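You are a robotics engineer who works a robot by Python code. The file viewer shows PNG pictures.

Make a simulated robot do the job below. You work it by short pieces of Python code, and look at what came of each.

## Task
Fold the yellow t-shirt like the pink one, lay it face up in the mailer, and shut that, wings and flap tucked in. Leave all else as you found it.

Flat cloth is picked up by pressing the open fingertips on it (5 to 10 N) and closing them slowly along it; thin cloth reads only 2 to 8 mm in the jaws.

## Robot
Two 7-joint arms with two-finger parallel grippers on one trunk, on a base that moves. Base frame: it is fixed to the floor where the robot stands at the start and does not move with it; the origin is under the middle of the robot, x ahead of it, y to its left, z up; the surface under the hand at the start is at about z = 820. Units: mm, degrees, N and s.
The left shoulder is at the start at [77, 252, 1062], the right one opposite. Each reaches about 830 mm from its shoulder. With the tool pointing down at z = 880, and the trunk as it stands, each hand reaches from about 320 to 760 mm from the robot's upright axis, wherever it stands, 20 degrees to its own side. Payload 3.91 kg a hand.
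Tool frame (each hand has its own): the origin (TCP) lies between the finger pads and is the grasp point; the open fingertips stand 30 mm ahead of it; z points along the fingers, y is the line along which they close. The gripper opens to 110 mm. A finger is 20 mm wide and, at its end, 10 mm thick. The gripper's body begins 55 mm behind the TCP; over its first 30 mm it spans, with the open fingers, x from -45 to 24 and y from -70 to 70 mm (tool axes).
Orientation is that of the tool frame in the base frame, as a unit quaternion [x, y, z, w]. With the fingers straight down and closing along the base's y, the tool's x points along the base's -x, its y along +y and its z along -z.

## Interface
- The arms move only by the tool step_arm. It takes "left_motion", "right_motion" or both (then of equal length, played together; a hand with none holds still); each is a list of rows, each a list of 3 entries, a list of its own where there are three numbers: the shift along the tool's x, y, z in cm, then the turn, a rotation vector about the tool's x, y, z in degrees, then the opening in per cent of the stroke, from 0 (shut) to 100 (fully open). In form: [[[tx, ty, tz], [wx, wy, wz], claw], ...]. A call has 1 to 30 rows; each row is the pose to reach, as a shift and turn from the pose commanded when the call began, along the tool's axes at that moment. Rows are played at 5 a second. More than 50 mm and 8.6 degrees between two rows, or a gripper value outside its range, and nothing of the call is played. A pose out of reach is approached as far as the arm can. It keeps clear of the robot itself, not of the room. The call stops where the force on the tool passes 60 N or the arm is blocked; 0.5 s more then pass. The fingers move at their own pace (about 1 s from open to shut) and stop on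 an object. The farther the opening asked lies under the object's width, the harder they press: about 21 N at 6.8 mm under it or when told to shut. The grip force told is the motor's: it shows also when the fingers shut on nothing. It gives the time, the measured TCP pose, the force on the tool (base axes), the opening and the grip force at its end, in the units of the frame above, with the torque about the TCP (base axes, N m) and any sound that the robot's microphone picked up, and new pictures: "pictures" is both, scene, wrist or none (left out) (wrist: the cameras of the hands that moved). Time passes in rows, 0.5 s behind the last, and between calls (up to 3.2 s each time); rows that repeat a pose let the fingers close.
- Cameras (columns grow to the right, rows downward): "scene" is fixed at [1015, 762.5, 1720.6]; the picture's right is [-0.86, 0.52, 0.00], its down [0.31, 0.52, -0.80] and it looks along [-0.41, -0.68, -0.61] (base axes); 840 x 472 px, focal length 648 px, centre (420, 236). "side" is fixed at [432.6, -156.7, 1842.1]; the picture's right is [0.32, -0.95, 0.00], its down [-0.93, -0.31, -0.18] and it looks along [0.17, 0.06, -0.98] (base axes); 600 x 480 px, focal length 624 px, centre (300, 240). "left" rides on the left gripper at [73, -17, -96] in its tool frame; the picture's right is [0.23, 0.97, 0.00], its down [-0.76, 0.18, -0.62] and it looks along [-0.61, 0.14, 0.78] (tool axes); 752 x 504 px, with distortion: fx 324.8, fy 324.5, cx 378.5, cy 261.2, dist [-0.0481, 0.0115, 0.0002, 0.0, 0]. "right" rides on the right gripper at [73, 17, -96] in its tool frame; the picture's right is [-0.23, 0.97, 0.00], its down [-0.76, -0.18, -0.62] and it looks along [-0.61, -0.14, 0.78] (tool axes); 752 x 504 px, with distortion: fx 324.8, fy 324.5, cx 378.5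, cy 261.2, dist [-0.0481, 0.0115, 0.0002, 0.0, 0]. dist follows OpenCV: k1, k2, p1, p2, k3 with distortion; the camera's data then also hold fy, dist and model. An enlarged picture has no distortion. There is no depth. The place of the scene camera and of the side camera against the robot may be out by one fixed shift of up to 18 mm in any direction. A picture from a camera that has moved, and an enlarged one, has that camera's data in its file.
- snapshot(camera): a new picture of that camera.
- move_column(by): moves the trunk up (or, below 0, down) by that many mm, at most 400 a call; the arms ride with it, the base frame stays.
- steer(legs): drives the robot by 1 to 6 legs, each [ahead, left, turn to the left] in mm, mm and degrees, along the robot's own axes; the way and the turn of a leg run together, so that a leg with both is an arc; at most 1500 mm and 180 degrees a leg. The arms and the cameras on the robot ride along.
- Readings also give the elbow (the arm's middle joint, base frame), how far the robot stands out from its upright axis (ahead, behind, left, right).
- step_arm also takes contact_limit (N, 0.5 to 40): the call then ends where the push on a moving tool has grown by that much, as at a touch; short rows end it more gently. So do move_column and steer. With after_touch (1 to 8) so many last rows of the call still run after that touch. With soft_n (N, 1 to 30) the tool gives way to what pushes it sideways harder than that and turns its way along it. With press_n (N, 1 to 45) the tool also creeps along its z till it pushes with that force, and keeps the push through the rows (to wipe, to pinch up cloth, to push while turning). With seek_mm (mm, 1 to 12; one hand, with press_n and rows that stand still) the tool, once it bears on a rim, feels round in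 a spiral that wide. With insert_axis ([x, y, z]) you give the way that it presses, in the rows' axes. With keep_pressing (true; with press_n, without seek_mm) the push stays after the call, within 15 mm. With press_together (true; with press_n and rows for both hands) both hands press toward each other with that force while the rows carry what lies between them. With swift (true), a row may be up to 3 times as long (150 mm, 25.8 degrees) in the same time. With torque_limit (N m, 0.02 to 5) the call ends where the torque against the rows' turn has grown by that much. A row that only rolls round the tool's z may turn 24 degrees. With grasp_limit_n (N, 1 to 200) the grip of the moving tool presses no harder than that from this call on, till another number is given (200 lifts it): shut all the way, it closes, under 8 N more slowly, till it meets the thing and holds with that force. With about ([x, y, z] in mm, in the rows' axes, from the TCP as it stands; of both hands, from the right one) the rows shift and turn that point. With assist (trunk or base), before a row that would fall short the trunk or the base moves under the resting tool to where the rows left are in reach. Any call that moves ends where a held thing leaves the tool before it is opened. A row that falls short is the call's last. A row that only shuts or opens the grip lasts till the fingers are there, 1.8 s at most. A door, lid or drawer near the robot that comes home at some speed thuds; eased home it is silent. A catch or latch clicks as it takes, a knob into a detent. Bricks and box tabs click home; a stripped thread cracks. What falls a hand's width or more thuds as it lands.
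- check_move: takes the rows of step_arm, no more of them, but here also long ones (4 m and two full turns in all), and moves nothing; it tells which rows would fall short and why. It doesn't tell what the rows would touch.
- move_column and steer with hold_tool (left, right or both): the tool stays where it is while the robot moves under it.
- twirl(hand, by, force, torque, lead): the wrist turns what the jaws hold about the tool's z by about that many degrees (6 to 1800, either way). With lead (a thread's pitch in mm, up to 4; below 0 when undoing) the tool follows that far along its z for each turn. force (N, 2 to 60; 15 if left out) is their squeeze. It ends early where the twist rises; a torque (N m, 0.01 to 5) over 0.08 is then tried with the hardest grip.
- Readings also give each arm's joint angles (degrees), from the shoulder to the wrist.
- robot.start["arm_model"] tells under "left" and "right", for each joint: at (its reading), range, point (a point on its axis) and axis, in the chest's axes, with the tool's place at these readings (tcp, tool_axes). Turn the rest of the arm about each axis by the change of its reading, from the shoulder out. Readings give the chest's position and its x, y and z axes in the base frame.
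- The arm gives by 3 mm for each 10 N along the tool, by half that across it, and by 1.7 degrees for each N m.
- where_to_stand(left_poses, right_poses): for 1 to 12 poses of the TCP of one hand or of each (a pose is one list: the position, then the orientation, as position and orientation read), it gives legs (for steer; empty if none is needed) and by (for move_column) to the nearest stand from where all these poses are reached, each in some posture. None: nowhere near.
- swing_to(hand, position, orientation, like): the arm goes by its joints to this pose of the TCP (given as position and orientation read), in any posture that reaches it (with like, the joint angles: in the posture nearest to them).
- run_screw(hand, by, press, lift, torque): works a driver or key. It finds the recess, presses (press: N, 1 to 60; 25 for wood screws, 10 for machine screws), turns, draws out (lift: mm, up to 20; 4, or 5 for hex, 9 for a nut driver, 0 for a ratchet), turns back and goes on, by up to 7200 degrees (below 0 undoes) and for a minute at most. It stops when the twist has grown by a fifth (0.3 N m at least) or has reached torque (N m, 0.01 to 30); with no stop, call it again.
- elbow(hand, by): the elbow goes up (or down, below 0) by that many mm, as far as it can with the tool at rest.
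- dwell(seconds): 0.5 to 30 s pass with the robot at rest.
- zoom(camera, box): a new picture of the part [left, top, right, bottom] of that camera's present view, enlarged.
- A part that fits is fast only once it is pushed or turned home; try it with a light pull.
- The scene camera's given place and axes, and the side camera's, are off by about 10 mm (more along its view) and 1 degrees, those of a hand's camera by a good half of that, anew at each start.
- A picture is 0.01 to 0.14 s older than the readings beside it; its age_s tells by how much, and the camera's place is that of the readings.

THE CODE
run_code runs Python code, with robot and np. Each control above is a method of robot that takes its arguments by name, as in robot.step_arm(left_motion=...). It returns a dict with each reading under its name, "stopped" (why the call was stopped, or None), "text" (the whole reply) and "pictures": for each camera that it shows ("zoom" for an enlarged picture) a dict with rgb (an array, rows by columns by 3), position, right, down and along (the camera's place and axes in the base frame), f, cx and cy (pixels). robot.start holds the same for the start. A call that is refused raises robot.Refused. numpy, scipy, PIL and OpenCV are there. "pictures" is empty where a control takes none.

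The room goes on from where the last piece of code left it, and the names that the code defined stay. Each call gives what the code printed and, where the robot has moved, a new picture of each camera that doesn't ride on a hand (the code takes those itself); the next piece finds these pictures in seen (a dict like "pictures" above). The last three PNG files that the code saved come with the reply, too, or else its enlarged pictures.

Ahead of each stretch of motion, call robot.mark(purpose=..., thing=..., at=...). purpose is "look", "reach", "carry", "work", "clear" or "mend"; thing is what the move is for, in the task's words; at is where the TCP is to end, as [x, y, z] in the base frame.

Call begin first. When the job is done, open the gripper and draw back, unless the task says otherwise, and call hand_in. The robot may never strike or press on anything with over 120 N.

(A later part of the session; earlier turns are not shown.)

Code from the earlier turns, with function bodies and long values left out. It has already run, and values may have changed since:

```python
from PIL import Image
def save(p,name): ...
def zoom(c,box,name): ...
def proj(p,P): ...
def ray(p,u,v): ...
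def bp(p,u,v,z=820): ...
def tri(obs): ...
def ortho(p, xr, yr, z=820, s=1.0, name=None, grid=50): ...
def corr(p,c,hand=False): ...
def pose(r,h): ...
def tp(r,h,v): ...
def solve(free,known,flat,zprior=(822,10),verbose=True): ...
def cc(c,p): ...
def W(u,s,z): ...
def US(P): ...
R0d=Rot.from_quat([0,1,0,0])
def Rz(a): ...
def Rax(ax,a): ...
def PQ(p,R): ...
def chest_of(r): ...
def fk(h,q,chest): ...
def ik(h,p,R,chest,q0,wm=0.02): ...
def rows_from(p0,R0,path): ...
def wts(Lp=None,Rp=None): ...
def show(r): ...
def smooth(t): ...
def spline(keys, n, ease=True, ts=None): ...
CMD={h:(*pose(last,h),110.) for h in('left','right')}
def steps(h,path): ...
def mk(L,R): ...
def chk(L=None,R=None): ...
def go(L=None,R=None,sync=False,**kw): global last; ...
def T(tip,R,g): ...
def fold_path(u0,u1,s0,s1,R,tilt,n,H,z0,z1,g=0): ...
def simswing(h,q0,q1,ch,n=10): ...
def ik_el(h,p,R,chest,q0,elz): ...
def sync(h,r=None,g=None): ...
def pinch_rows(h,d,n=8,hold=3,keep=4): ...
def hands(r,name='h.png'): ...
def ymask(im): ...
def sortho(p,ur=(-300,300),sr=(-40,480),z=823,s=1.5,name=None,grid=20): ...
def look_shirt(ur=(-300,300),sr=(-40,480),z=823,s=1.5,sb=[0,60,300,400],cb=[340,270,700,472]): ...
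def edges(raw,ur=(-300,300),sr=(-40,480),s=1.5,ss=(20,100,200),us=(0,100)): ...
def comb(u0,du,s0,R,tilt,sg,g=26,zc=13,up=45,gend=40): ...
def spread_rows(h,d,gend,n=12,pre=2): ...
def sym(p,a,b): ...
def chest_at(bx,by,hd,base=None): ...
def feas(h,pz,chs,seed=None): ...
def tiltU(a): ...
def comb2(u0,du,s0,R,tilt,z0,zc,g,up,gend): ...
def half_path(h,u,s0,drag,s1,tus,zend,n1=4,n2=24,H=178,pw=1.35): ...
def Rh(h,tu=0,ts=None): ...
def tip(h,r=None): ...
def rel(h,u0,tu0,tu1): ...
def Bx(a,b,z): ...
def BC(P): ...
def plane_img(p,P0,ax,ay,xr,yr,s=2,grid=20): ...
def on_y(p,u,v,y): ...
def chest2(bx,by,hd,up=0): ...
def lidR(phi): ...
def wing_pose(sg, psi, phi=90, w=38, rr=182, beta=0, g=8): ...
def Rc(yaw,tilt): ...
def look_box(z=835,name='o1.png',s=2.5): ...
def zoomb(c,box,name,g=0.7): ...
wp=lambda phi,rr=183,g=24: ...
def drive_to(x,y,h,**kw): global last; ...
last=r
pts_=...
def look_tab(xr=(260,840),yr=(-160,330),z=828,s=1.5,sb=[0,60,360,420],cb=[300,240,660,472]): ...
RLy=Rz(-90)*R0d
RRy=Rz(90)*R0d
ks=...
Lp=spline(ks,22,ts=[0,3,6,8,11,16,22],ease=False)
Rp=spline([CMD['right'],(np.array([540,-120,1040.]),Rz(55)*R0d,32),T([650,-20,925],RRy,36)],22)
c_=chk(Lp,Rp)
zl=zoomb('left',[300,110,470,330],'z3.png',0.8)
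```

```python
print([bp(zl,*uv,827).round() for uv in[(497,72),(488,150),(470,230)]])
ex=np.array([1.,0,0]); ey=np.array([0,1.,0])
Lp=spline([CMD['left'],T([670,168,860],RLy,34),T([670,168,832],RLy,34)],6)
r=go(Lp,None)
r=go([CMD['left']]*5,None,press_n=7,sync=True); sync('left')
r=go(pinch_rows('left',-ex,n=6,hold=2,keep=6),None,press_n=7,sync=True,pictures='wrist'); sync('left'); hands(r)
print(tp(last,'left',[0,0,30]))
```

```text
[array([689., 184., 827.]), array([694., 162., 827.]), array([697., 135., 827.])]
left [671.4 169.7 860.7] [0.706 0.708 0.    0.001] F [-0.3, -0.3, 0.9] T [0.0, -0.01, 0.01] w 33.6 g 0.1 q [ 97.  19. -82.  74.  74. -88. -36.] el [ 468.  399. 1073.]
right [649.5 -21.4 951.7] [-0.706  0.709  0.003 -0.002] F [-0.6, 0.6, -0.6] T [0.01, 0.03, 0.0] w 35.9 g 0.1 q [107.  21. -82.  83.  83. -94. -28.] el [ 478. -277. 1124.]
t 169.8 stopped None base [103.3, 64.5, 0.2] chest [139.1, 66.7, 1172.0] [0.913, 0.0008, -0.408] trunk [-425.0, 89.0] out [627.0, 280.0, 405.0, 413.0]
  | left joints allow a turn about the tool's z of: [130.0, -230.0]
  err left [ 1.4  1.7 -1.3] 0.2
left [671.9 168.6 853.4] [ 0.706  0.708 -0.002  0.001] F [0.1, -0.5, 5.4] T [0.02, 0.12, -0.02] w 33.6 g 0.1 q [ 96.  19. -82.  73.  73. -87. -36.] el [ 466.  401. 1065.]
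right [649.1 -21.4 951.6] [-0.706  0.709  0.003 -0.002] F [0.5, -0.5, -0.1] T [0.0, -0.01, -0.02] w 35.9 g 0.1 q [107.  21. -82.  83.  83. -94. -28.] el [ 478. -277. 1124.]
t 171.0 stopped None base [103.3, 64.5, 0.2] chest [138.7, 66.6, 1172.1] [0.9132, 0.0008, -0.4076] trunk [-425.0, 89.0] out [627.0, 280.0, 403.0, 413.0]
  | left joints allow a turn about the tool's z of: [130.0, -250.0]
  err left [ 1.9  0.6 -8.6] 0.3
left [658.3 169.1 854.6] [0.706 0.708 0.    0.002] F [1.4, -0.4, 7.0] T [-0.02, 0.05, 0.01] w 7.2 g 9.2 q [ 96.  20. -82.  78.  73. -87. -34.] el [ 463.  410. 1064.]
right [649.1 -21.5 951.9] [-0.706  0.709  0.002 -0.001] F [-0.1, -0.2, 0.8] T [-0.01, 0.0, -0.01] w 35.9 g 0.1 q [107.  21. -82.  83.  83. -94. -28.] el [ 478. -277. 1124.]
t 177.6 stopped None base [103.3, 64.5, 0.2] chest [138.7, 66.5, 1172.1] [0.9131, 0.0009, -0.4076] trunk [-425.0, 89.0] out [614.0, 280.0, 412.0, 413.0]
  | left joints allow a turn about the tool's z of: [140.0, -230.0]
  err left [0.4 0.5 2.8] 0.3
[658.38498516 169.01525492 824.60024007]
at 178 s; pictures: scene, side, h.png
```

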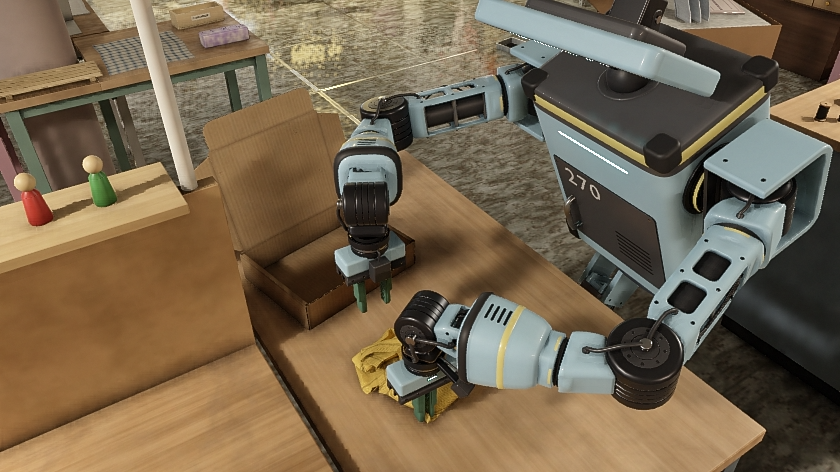

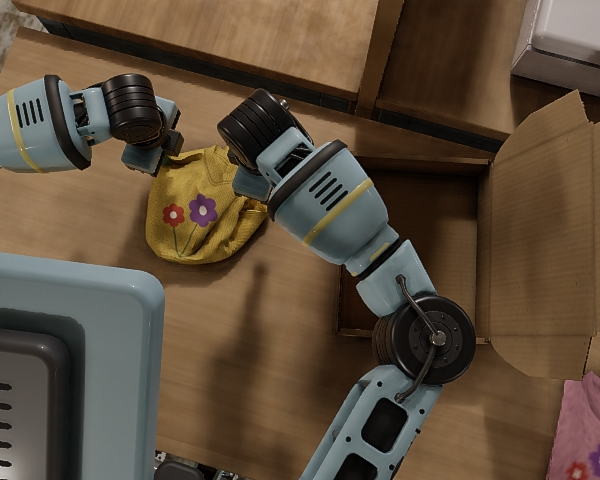

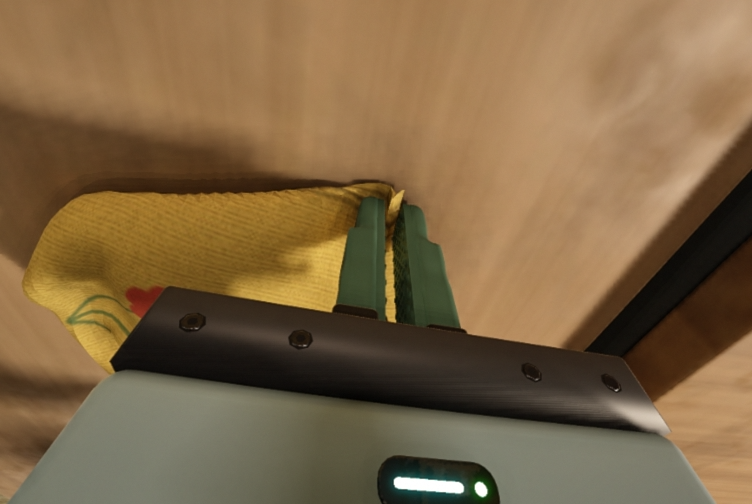

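```python
Rp=spline([CMD['right'],T([606,-10,880],RRy,10),T([603,-8,836],RRy,6)],7)
r=go(None,Rp)
r=go(None,[CMD['right']]*5,press_n=4,keep_pressing=True,sync=True); sync('right')
Lp=spline([CMD['left'],T([657,180,855],RLy,0),T([652,240,890],RLy,0),T([648,315,895],RLy,0)],12)
r=go(Lp,None,pictures='wrist'); hands(r)
a,b=look_tab(xr=(440,800),yr=(-80,380),s=1.7,sb=[40,90,340,320],cb=[330,290,580,472])
save(b,'z1.png')
```

```text
left [658.3 169.1 854.7] [0.706 0.708 0.    0.002] F [0.9, -0.6, 6.0] T [-0.04, 0.01, 0.02] w 7.2 g 9.4 q [ 96.  20. -82.  78.  73. -88. -34.] el [ 466.  409. 1066.]
right [601.6  -7.9 863.9] [ 0.708 -0.706 -0.001  0.   ] F [-0.1, 0.1, 0.6] T [-0.02, 0.02, -0.01] w 5.8 g 0.1 q [ 99.  22. -88.  91.  76. -87. -21.] el [ 466. -285. 1081.]
t 179.8 stopped None base [103.3, 64.5, 0.2] chest [138.9, 67.6, 1171.5] [0.9125, 0.0009, -0.409] trunk [-425.0, 89.0] out [614.0, 280.0, 412.0, 415.0]
  | right joints allow a turn about the tool's z of: [210.0, -150.0]
  err right [-1.4  0.1 -2.1] 0.2
left [658.3 169.1 854.7] [0.706 0.708 0.    0.002] F [1.7, 0.2, 4.9] T [0.02, 0.01, -0.02] w 7.2 g 8.9 q [ 96.  20. -82.  78.  73. -88. -34.] el [ 466.  409. 1066.]
right [602.4  -9.1 856.3] [ 0.708 -0.707 -0.002  0.001] F [0.4, -0.7, 0.8] T [-0.02, -0.01, -0.02] w 5.8 g 0.0 q [ 98.  22. -88.  91.  75. -86. -21.] el [ 463. -282. 1073.]
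t 181.0 stopped None base [103.3, 64.5, 0.2] chest [138.9, 67.6, 1171.4] [0.9125, 0.0009, -0.409] trunk [-425.0, 89.0] out [614.0, 280.0, 412.0, 414.0]
  | right joints allow a turn about the tool's z of: [210.0, -150.0]
  err right [-0.6 -1.1 -9.7] 0.3
left [646.8 315.1 924.8] [ 0.706  0.708 -0.001 -0.003] F [-0.7, -0.6, -0.5] T [-0.03, 0.01, 0.07] w 6.7 g 7.7 q [ 99.  42. -77.  91.  79. -94. -43.] el [ 420.  519. 1101.]
right [602.   -8.3 854.2] [ 0.708 -0.706 -0.002  0.   ] F [-0.8, 0.3, 4.3] T [0.0, 0.01, -0.05] w 5.8 g 0.1 q [ 98.  22. -88.  90.  75. -86. -21.] el [ 466. -281. 1076.]
t 183.9 stopped None base [103.3, 64.5, 0.2] chest [138.9, 67.6, 1171.6] [0.9127, 0.0008, -0.4087] trunk [-425.0, 89.0] out [603.0, 280.0, 526.0, 414.0]
  | left joints allow a turn about the tool's z of: [130.0, -220.0]
  err left [-1.2  0.1 -0.2] 0.4
at 184 s; pictures: scene, side, h.png, o1.png, z1.png
```

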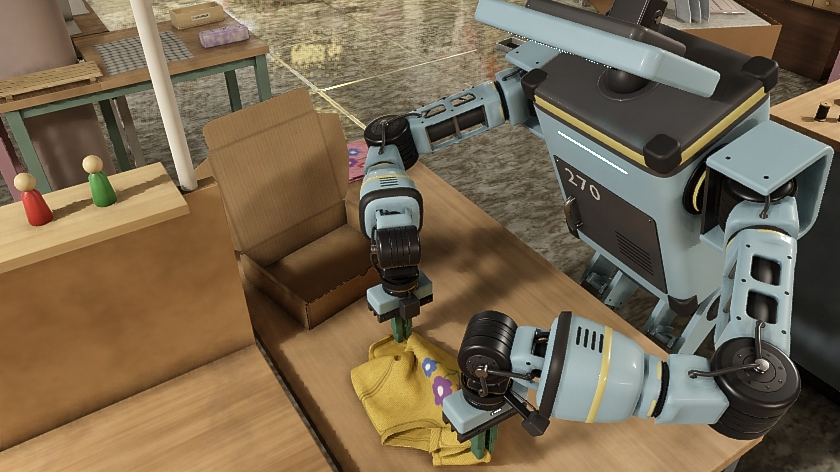

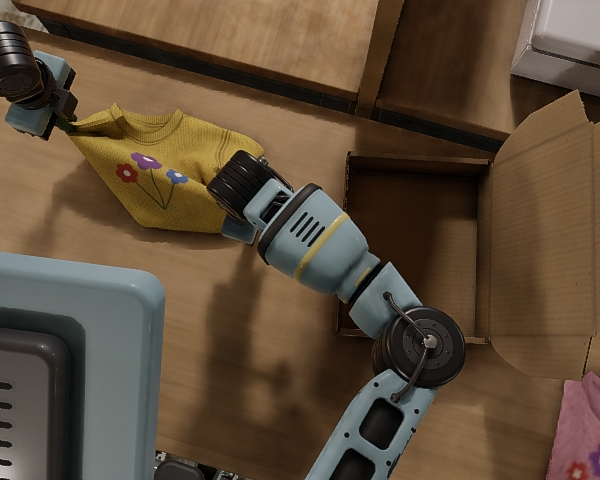

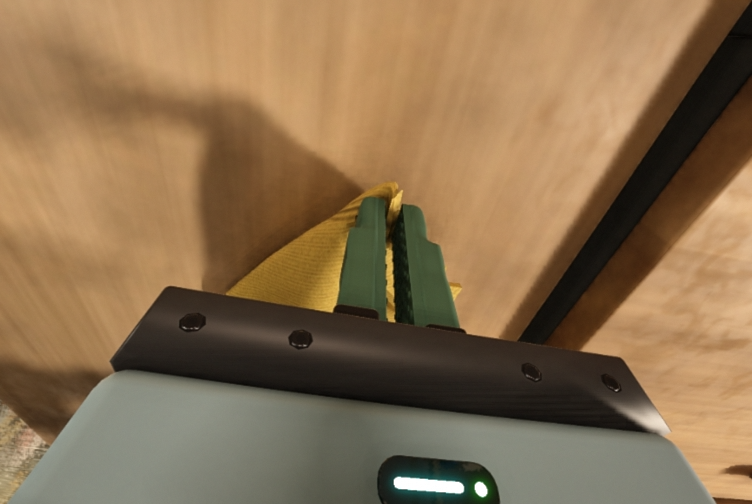

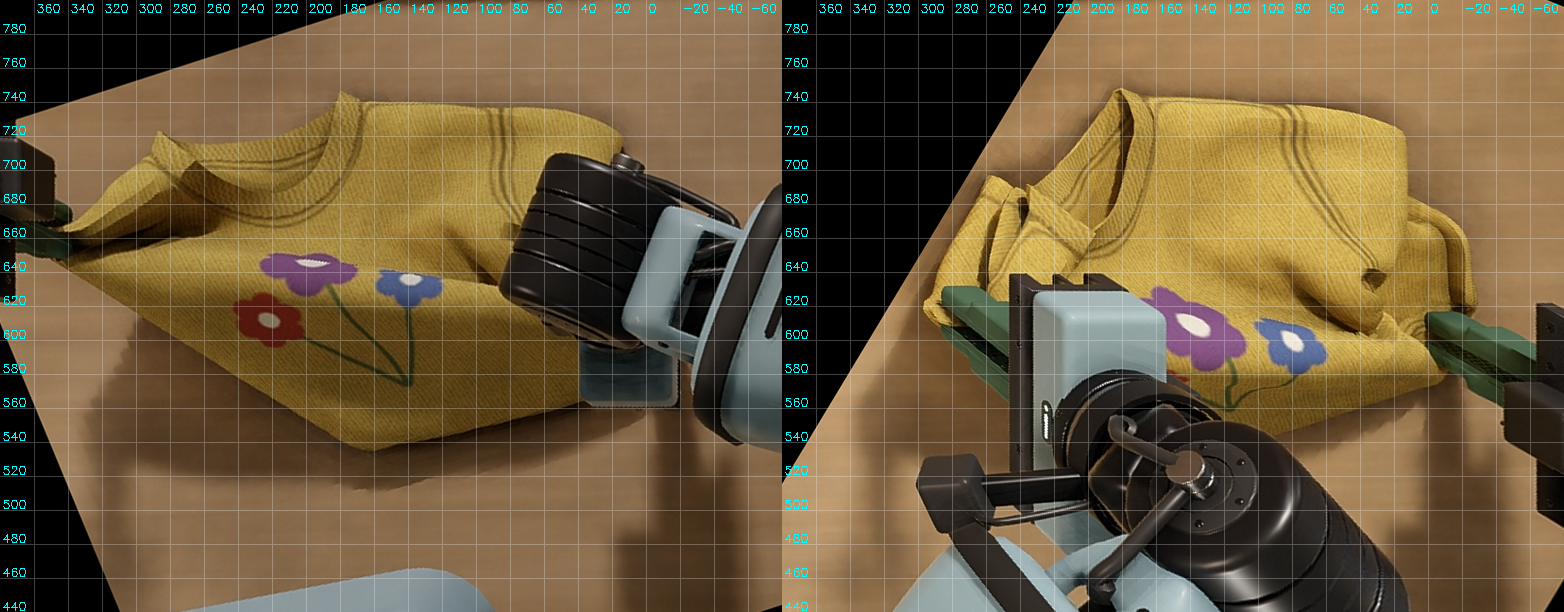

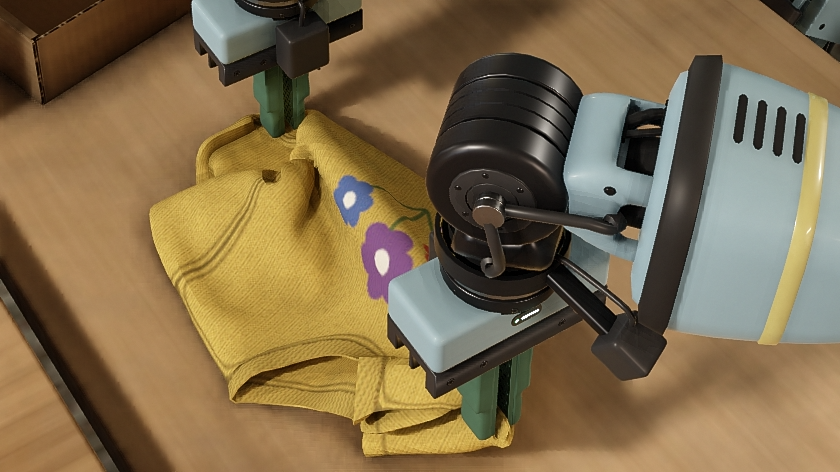

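```python
RRl=Rax(ex,20)*RRy; print(RRl.apply([0,0,1]))
Rp=spline([CMD['right'],T([604,-7,870],RRy,12),T([670,50,890],Rax(ex,12)*RRy,34),T([716,104,858],RRl,34)],11)
c_=chk(None,Rp+[T([716,104,824],RRl,34)])
if 'every row' in c_['text']:
    r=go(None,Rp,pictures='wrist'); hands(r)
    HR=cc('right',r['pictures']['right']); ortho(HR,(640,780),(0,200),z=826,s=4,name='o1.png',grid=10)
    zs=zoomb('scene',[335,345,455,460],'z2.png',0.8)
```

```text
[-2.77555756e-17  3.42020143e-01 -9.39692621e-01]
CHK every row is in reach
left [646.8 314.8 925. ] [ 0.707  0.707  0.    -0.003] F [0.7, -0.3, 0.3] T [0.01, 0.04, 0.01] w 6.7 g 8.2 q [ 99.  42. -77.  91.  79. -94. -43.] el [ 420.  519. 1101.]
right [715.5  94.7 883.1] [-0.697  0.697  0.123  0.12 ] F [0.1, 0.7, 0.0] T [-0.02, -0.01, 0.02] w 34.1 g 0.0 q [ 98.   2. -77.  49.  84. -75. -47.] el [ 480. -168. 1079.]
t 186.9 stopped None base [103.3, 64.5, 0.1] chest [139.0, 68.1, 1172.9] [0.9131, 0.0008, -0.4078] trunk [-425.0, 89.0] out [672.0, 280.0, 526.0, 313.0]
  | right joints allow a turn about the tool's z of: [220.0, -120.0]
  err right [-0.5  1.  -3.1] 0.3
at 187 s; pictures: scene, side, h.png, o1.png, z2.png
```

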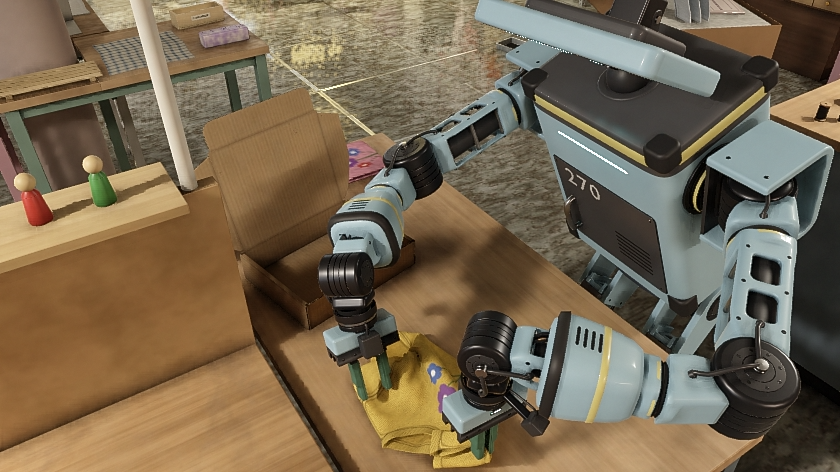

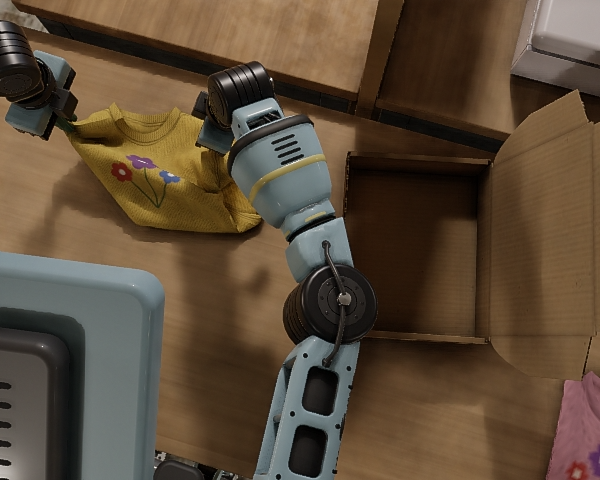

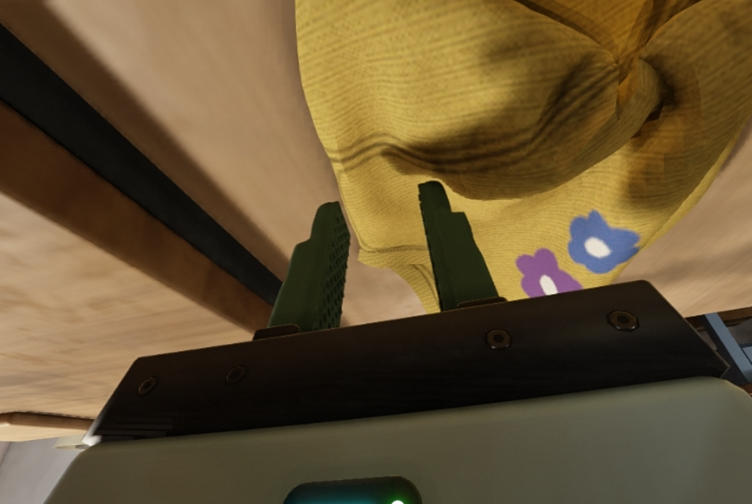

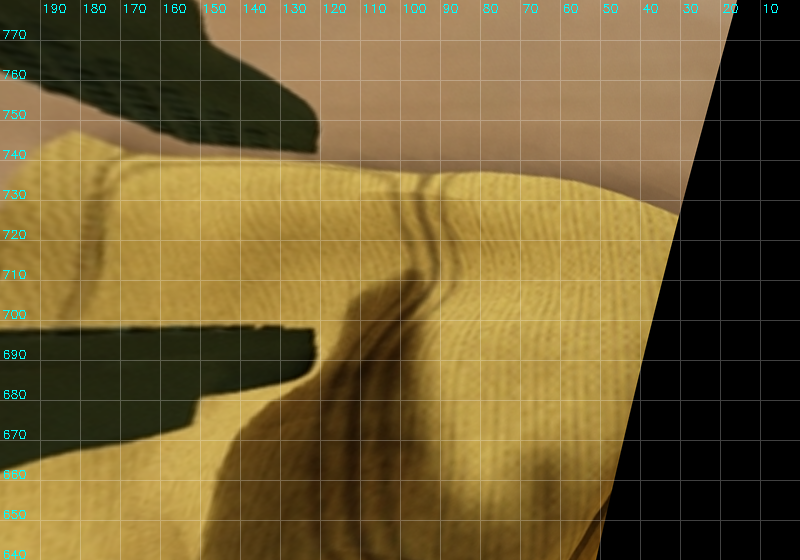

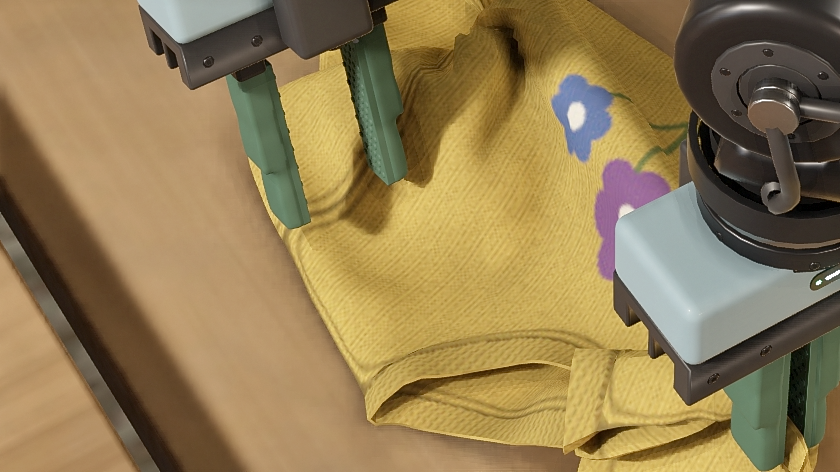

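```python
Rp=spline([CMD['right'],T([718,108,833],RRl,30)],3,ease=False)
r=go(None,Rp)
r=go(None,[CMD['right']]*5,press_n=7,sync=True); sync('right'); print(tp(last,'right',[0,0,30]))
r=go(None,pinch_rows('right',-ex,n=6,hold=2,keep=5),press_n=7,sync=True,pictures='wrist'); sync('right'); hands(r)
print(tp(last,'right',[0,0,30]))
```

```text
left [646.8 314.9 924.9] [ 0.707  0.707  0.    -0.003] F [0.5, -0.4, 0.8] T [0.01, 0.0, -0.01] w 6.7 g 8.3 q [ 99.  42. -77.  91.  79. -94. -43.] el [ 420.  519. 1101.]
right [717.3  98.1 857.9] [-0.696  0.697  0.123  0.122] F [-1.0, 0.1, 0.5] T [0.01, 0.03, -0.01] w 28.8 g 0.0 q [ 96.   0. -77.  45.  84. -73. -50.] el [ 476. -156. 1068.]
t 188.1 stopped None base [103.3, 64.5, 0.2] chest [139.0, 68.2, 1172.9] [0.9131, 0.0008, -0.4078] trunk [-425.0, 89.0] out [673.0, 280.0, 526.0, 311.0]
  | right joints allow a turn about the tool's z of: [220.0, -120.0]
  err right [-0.7  0.4 -3.3] 0.1
left [646.3 314.8 925. ] [ 0.707  0.707  0.    -0.003] F [0.2, -0.2, -0.2] T [0.02, 0.01, 0.03] w 6.7 g 7.7 q [ 99.  42. -77.  91.  79. -94. -43.] el [ 420.  519. 1101.]
right [717.7 101.6 853.7] [ 0.697 -0.696 -0.122 -0.12 ] F [-1.3, -1.0, 6.8] T [-0.01, 0.16, -0.01] w 28.8 g 0.3 q [ 96.  -1. -77.  43.  83. -73. -50.] el [ 474. -151. 1065.]
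t 189.8 stopped None base [103.3, 64.5, 0.2] chest [139.0, 67.0, 1171.9] [0.9133, 0.0009, -0.4074] trunk [-425.0, 89.0] out [673.0, 280.0, 526.0, 310.0]
  | right joints allow a turn about the tool's z of: [220.0, -120.0]
  err right [-0.3  3.9 -7.5] 0.3
[717.60911538 111.71808798 825.45790313]
left [646.5 314.8 925. ] [ 0.707  0.707  0.    -0.003] F [0.3, 0.0, 0.2] T [0.01, 0.01, 0.02] w 6.7 g 7.9 q [ 99.  42. -77.  91.  79. -94. -43.] el [ 420.  519. 1101.]
right [705.6 102.3 854.2] [-0.695  0.698  0.122  0.125] F [2.4, -0.4, 6.9] T [-0.03, 0.01, 0.01] w 2.3 g 21.5 q [ 95.   2. -77.  50.  82. -72. -46.] el [ 473. -170. 1062.]
t 191.8 stopped None base [103.3, 64.5, 0.2] chest [139.3, 67.0, 1171.9] [0.9132, 0.0008, -0.4075] trunk [-425.0, 89.0] out [661.0, 280.0, 526.0, 313.0]
  | right joints allow a turn about the tool's z of: [220.0, -120.0]
  err right [0.4 0.  2.4] 0.7
[705.74749115 112.61424808 826.02919006]
at 192 s; pictures: scene, side, h.png
```

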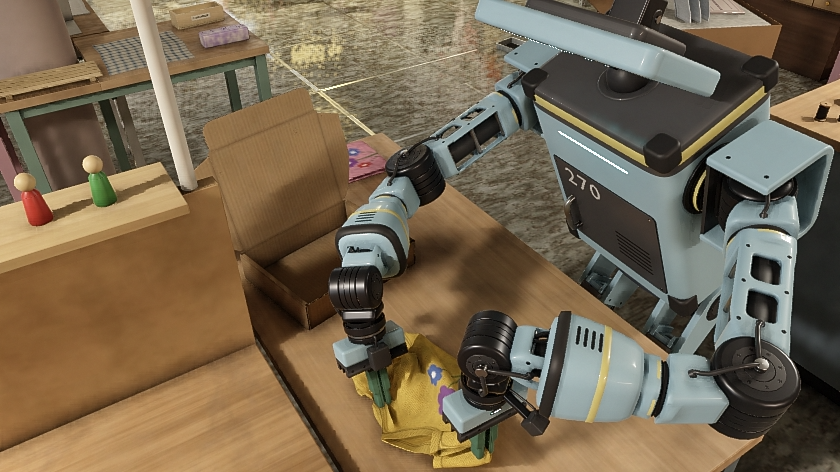

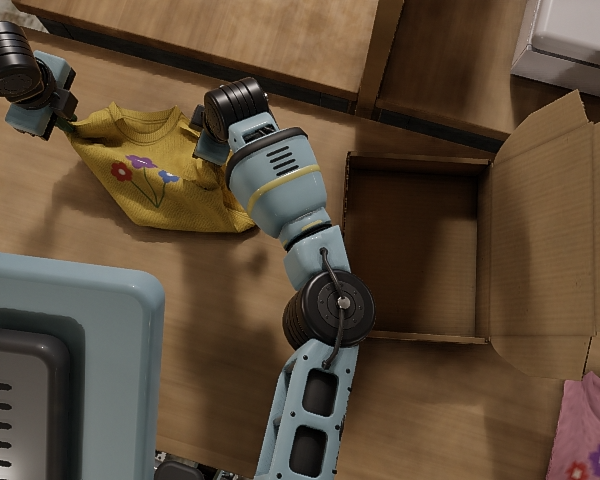

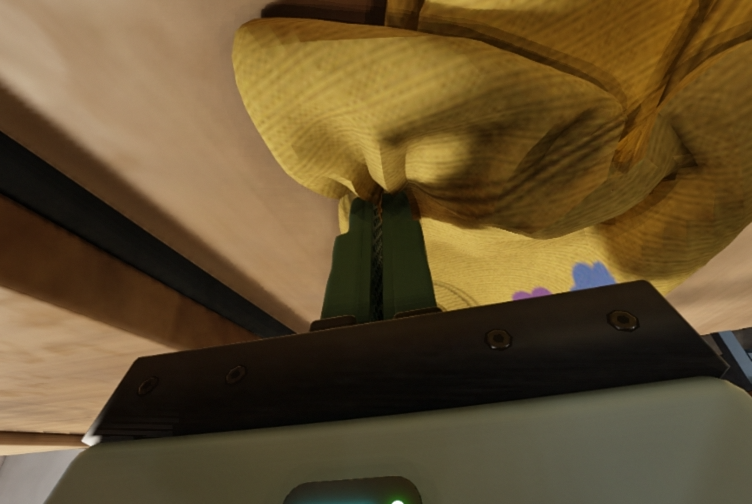

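```python
def Rt(h,tilt,lean=0):
    # closing along x; tilt>0: fingers point away from the robot; lean>0: wrist toward the hand's own side
    return Rax(ey,-tilt)*Rax(ex,lean if h=='right' else -lean)*(RRy if h=='right' else RLy)
print(Rt('left',30,10).apply([0,0,1]))
Lp=spline([CMD['left'],T([665,300,915],Rt('left',5),0),T([690,255,990],Rt('left',22),0),T([740,228,1110],Rt('left',42),0),T([785,226,1235],Rt('left',60),0)],28,ts=[0,5,12,20,28])
Rp=spline([CMD['right'],T([700,92,885],Rt('right',5,16),0),T([695,25,990],Rt('right',22,6),0),T([740,-20,1110],Rt('right',42),0),T([785,-24,1235],Rt('right',60),0)],28,ts=[0,5,12,20,28])
print(steps('left',Lp),steps('right',Rp),[round(np.linalg.norm(l[0]+l[1].apply([0,0,30])-r_[0]-r_[1].apply([0,0,30]))) for l,r_ in zip(Lp,Rp)])
c_=chk(Lp,Rp)
if 'every row' in c_['text']:
    robot.mark(purpose='mend',thing='yellow t-shirt: lift by the shoulders and lay it out face down',at=[370,-24,862])
    r=go(Lp,Rp,pictures='wrist'); hands(r)
    zs=zoomb('scene',[200,150,560,472],'z2.png',0.9)
```

```text
[ 0.49240388 -0.17364818 -0.85286853]
(np.float64(20.207811657574776), np.float64(3.1218112244897926)) (np.float64(22.128748001146896), np.float64(3.4504311608232276)) [220, 218, 216, 215, 214, 213, 213, 215, 218, 221, 225, 229, 232, 235, 239, 242, 245, 247, 248, 249, 249, 249, 250, 250, 250, 250, 250, 250]
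CHK every row is in reach
left [ 759.3  222.9 1249.4] [0.614 0.611 0.355 0.352] F [-0.9, -0.5, -0.2] T [-0.03, 0.02, -0.02] w 4.9 g 21.1 q [122.  31. -71.  94.  47. -82. -32.] el [ 450.  464. 1219.]
right [ 759.7  -23.4 1248.9] [ 0.613 -0.613  0.353 -0.353] F [0.3, 0.7, -1.0] T [0.0, 0.03, 0.05] w 2.3 g 21.4 q [128.  23. -78.  89.  48. -81. -25.] el [ 461. -287. 1250.]
t 197.9 stopped None base [103.3, 64.5, 0.2] chest [139.0, 67.8, 1173.8] [0.9139, 0.0008, -0.4059] trunk [-425.0, 89.0] out [691.0, 280.0, 475.0, 425.0]
  | left joints allow a turn about the tool's z of: [150.0, -260.0] / right joints allow a turn about the tool's z of: [250.0, -160.0]
  err left [ 0.3 -3.1 -0.6] 0.3
  err right [ 0.7  0.6 -1.1] 0.1
at 198 s; pictures: scene, side, h.png, z2.png
```

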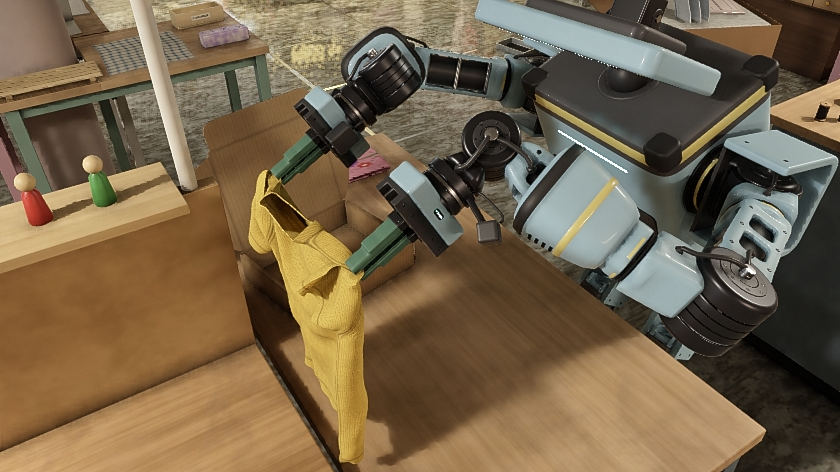

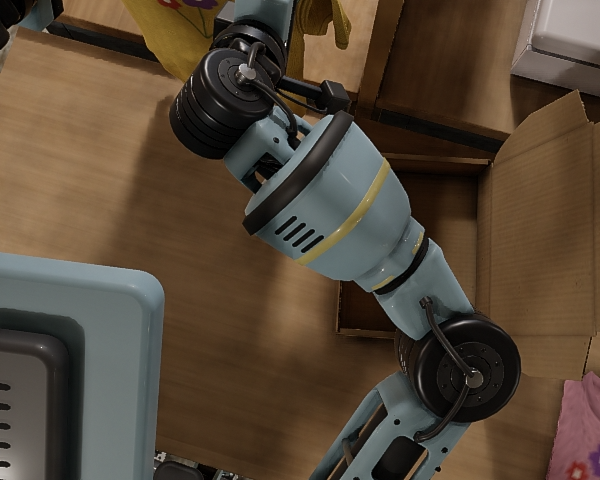

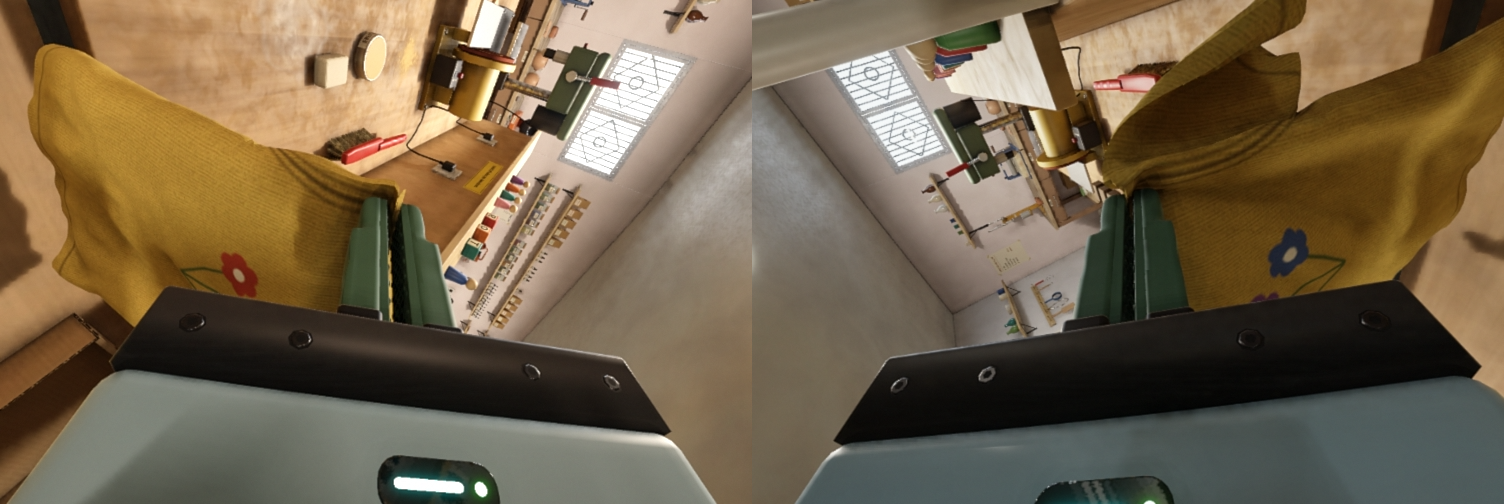

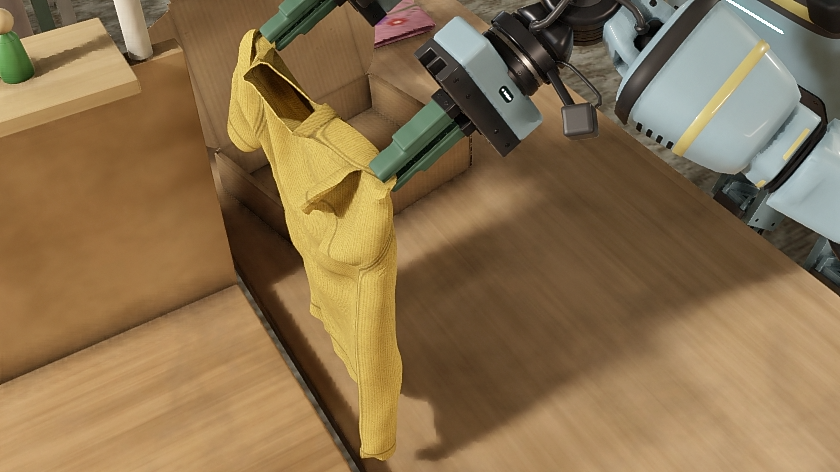

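```python
lp=[(755,1208,58),(690,1138,54),(600,1042,44),(512,950,28),(445,884,14),(402,848,3),(380,835,-2)]
Lp=spline([CMD['left']]+[T([x,227,z],Rt('left',t),0) for x,z,t in lp],30)
Rp=spline([CMD['right']]+[T([x,-25,z],Rt('right',t),0) for x,z,t in lp],30,ts=None)
print(steps('left',Lp),steps('right',Rp))
c_=chk(Lp,Rp)
if 'every row' in c_['text']:
    r=go(Lp,Rp,pictures='wrist'); hands(r)
    a,b=look_tab(xr=(280,820),yr=(-200,380),z=823,s=1.3,sb=[40,60,380,380],cb=[300,230,680,472])
    save(b,'z1.png')
```

```text
(np.float64(23.133541627701163), np.float64(3.409061985938636)) (np.float64(23.13354162770124), np.float64(3.409061985938636))
CHK every row is in reach
left [379.8 226.1 864.5] [ 0.708  0.706 -0.011 -0.016] F [0.8, -1.5, -0.7] T [-0.03, -0.07, 0.02] w 4.4 g 21.0 q [ 85.  45. -86. 141.  66. -95.   4.] el [ 382.  531. 1044.]
right [380.2 -27.7 863.1] [ 0.709 -0.705 -0.011  0.014] F [-0.3, 0.5, 0.9] T [0.06, -0.03, -0.06] w 2.2 g 21.0 q [ 91.  31. -93. 135.  68. -94.  14.] el [ 435. -332. 1045.]
t 205.5 stopped None base [103.3, 64.5, 0.2] chest [138.6, 67.2, 1172.8] [0.9133, 0.0008, -0.4072] trunk [-425.0, 89.0] out [405.0, 280.0, 531.0, 460.0]
  | left joints allow a turn about the tool's z of: [180.0, -180.0] / right joints allow a turn about the tool's z of: [170.0, -190.0]
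  err left [-1.2 -0.9 -0.5] 0.5
  err right [-0.8 -2.7 -1.9] 0.4
at 206 s; pictures: scene, side, h.png, o1.png, z1.png
```

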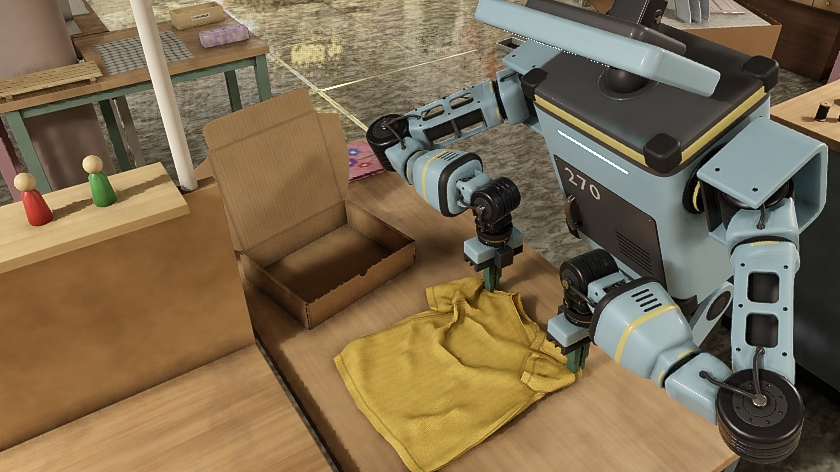

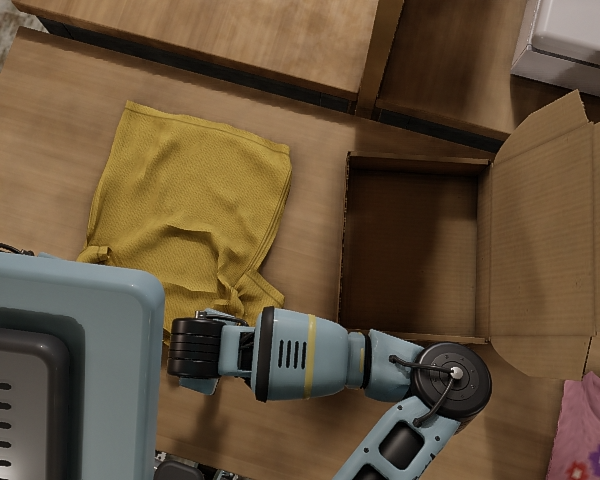

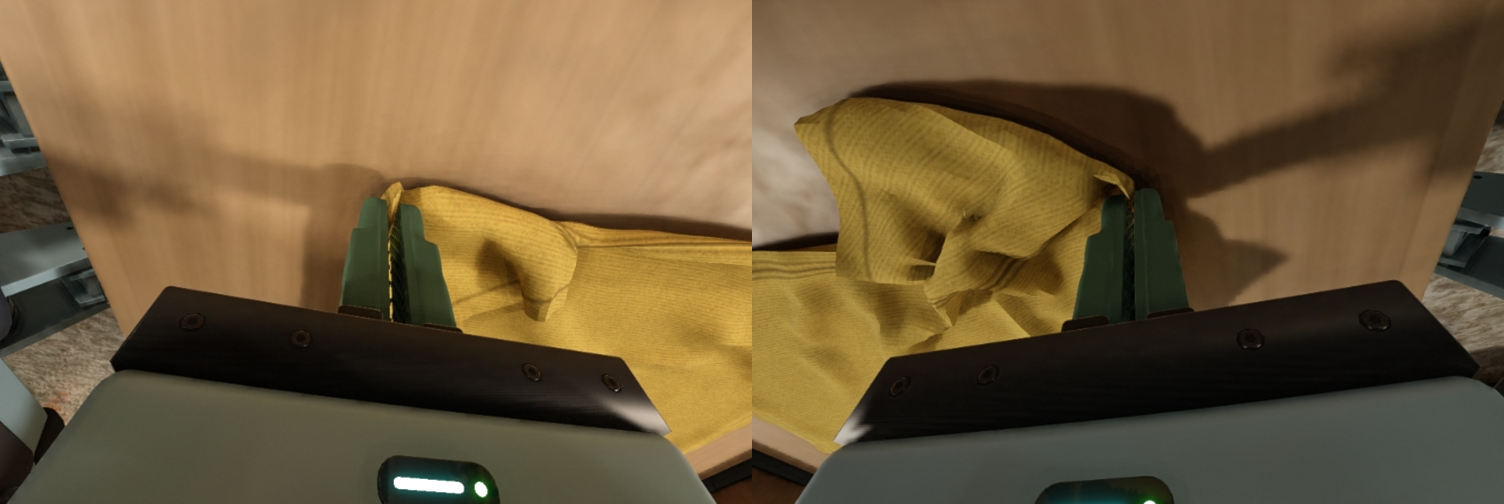

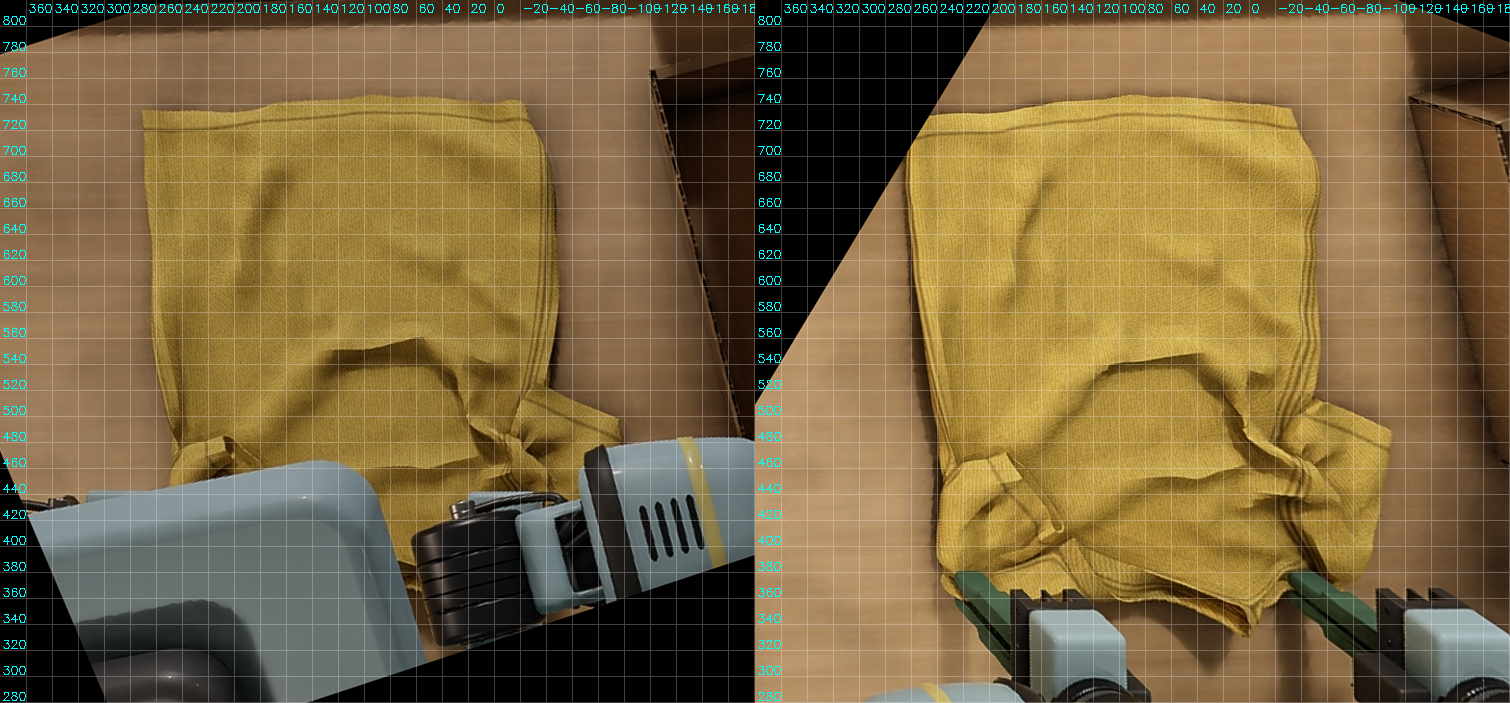

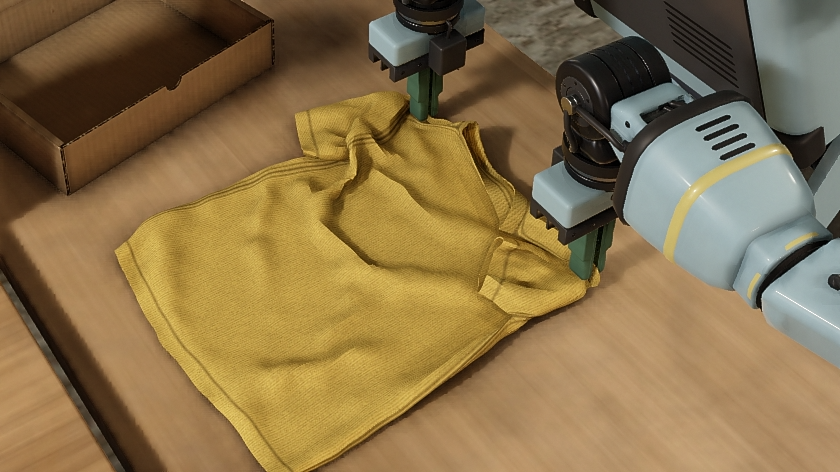

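```python
RRs=Rz(130)*R0d
Lp=spline([CMD['left'],T([378,227,834],Rt('left',-2),24),T([372,227,850],Rt('left',-5),26),T([385,225,885],Rt('left',-6),30),T([430,215,905],Rz(-110)*R0d,34)],10,ts=[0,1.5,3.5,6,10],ease=False)
Rp=spline([CMD['right'],T([378,-25,834],Rt('right',-2),24),T([370,-25,850],Rt('right',-3),26),T([385,-35,885],Rt('right',-3),30),T([450,-80,895],Rz(65)*R0d,32)],10,ts=[0,1.5,3.5,6,10],ease=False)
print(steps('left',Lp),steps('right',Rp))
c_=chk(Lp,Rp)
if 'every row' in c_['text']:
    robot.mark(purpose='mend',thing='yellow t-shirt: take both cuffs and pull the chest flat',at=[475,-92,852])
    r=go(Lp,Rp,pictures='wrist'); hands(r)
    HL=cc('left',r['pictures']['left']);HR=cc('right',r['pictures']['right'])
    zs=zoomb('scene',[400,250,620,420],'z1.png',0.9)
    zd_=zoomb('side',[60,190,320,360],'z2.png',0.9)
```

```text
(np.float64(16.960058179017125), np.float64(5.217959659708186)) (np.float64(25.429626087203385), np.float64(6.294127962688056))
CHK every row is in reach
left [429.1 213.  934.1] [ 0.819  0.574 -0.001 -0.002] F [-0.8, 0.6, -0.7] T [0.02, 0.0, 0.02] w 39.4 g 0.1 q [ 96.  42. -80. 136.  79. -98. -18.] el [ 413.  519. 1085.]
right [448.9 -82.3 924. ] [-0.538  0.843 -0.002 -0.005] F [0.3, 0.5, -0.2] T [-0.01, -0.01, -0.03] w 32.0 g 0.2 q [ 97.  42. -82. 132.  78. -96.  23.] el [ 414. -383. 1086.]
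t 208.6 stopped None base [103.3, 64.5, 0.2] chest [138.7, 67.2, 1172.7] [0.9132, 0.0008, -0.4074] trunk [-425.0, 89.0] out [410.0, 280.0, 520.0, 521.0]
  | left joints allow a turn about the tool's z of: [150.0, -190.0] / right joints allow a turn about the tool's z of: [150.0, -190.0]
  err left [-0.9 -2.  -0.9] 0.3
  err right [-1.1 -2.3 -1. ] 0.6
at 209 s; pictures: scene, side, h.png, z1.png, z2.png
```

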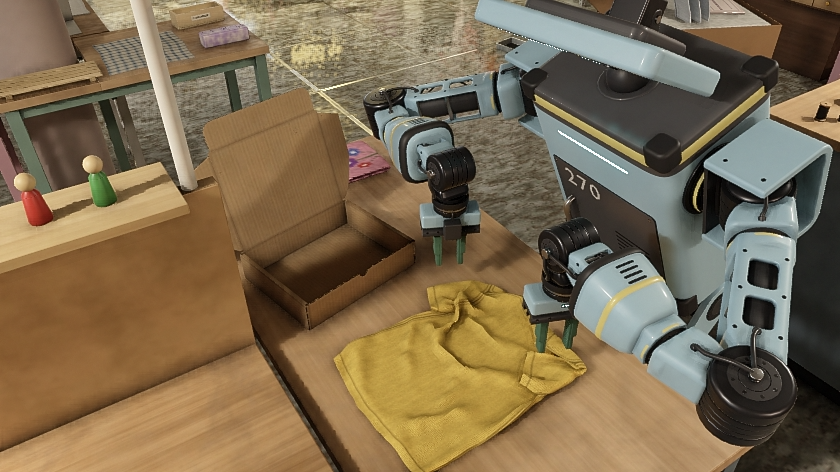

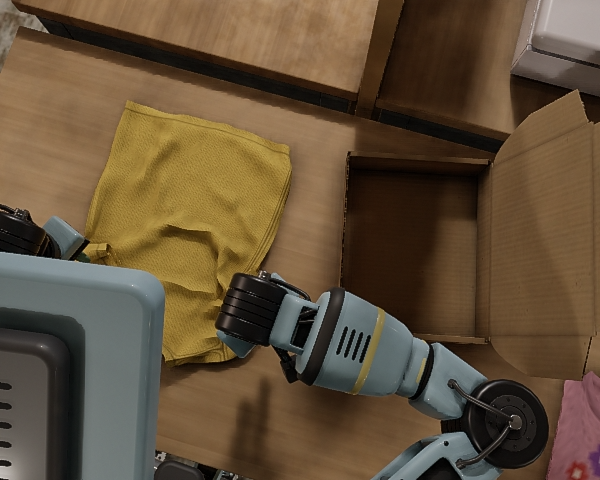

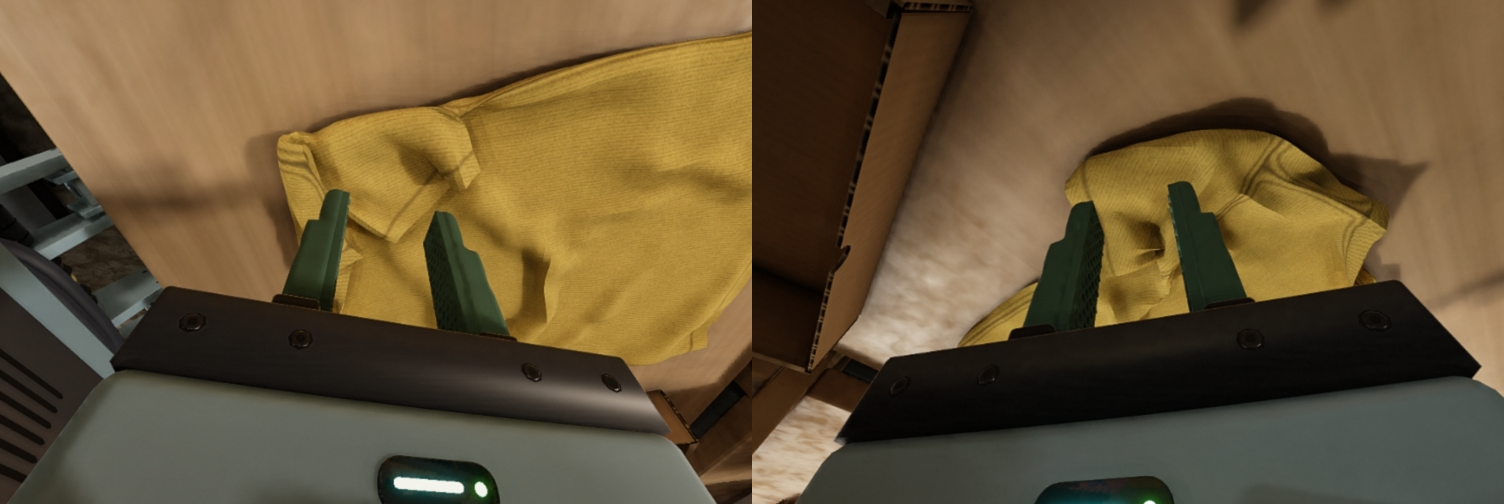

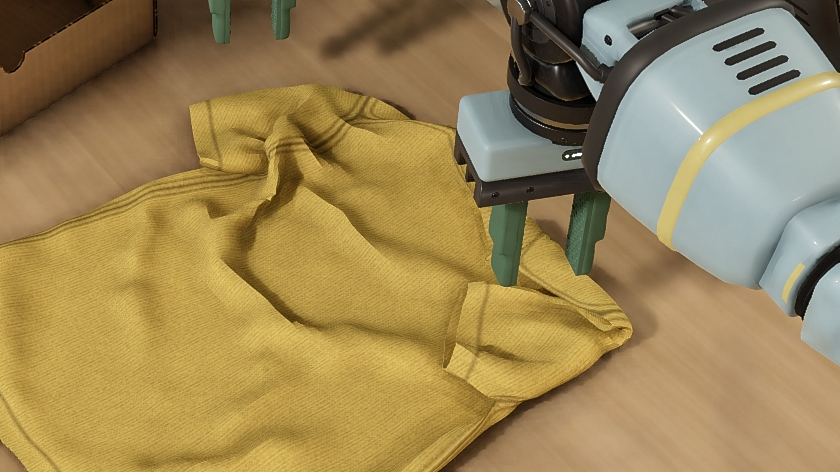

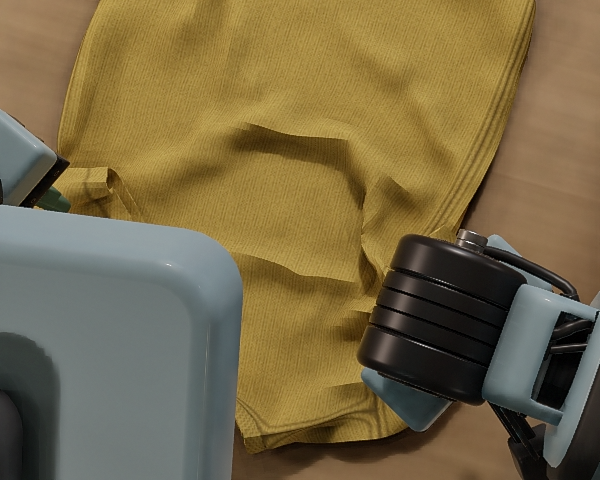

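```python
zl=zoomb('left',[260,90,510,290],'z1.png',0.9); zr=zoomb('right',[290,110,540,310],'z2.png',0.9); zs2=zoomb('scene',[500,325,600,405],'z3.png',0.9)
print('R tip',tri([(HR,314,188),(zs,190,106)]))
print('R under',bp(zs,201,166,825))
print('L tip',tri([(HL,394,242),(zs,468,282)]))
print('L under',tri([(HL,465,191),(zs,446,369)]))
```

```text
R tip (array([492.32030594, -96.34408761, 834.75268046]), [np.float64(0.5411020601297181), np.float64(0.5411020601297218)])
R under [514.03249794 -46.45496542 825.        ]
L tip (array([427.31511951, 151.93196035, 835.89283052]), [np.float64(1.7731621352680824), np.float64(1.7731621352679727)])
L under (array([479.37007329, 191.10946676, 828.04017301]), [np.float64(4.185855728838429), np.float64(4.1858557288383)])
at 209 s; pictures: z1.png, z2.png, z3.png
```

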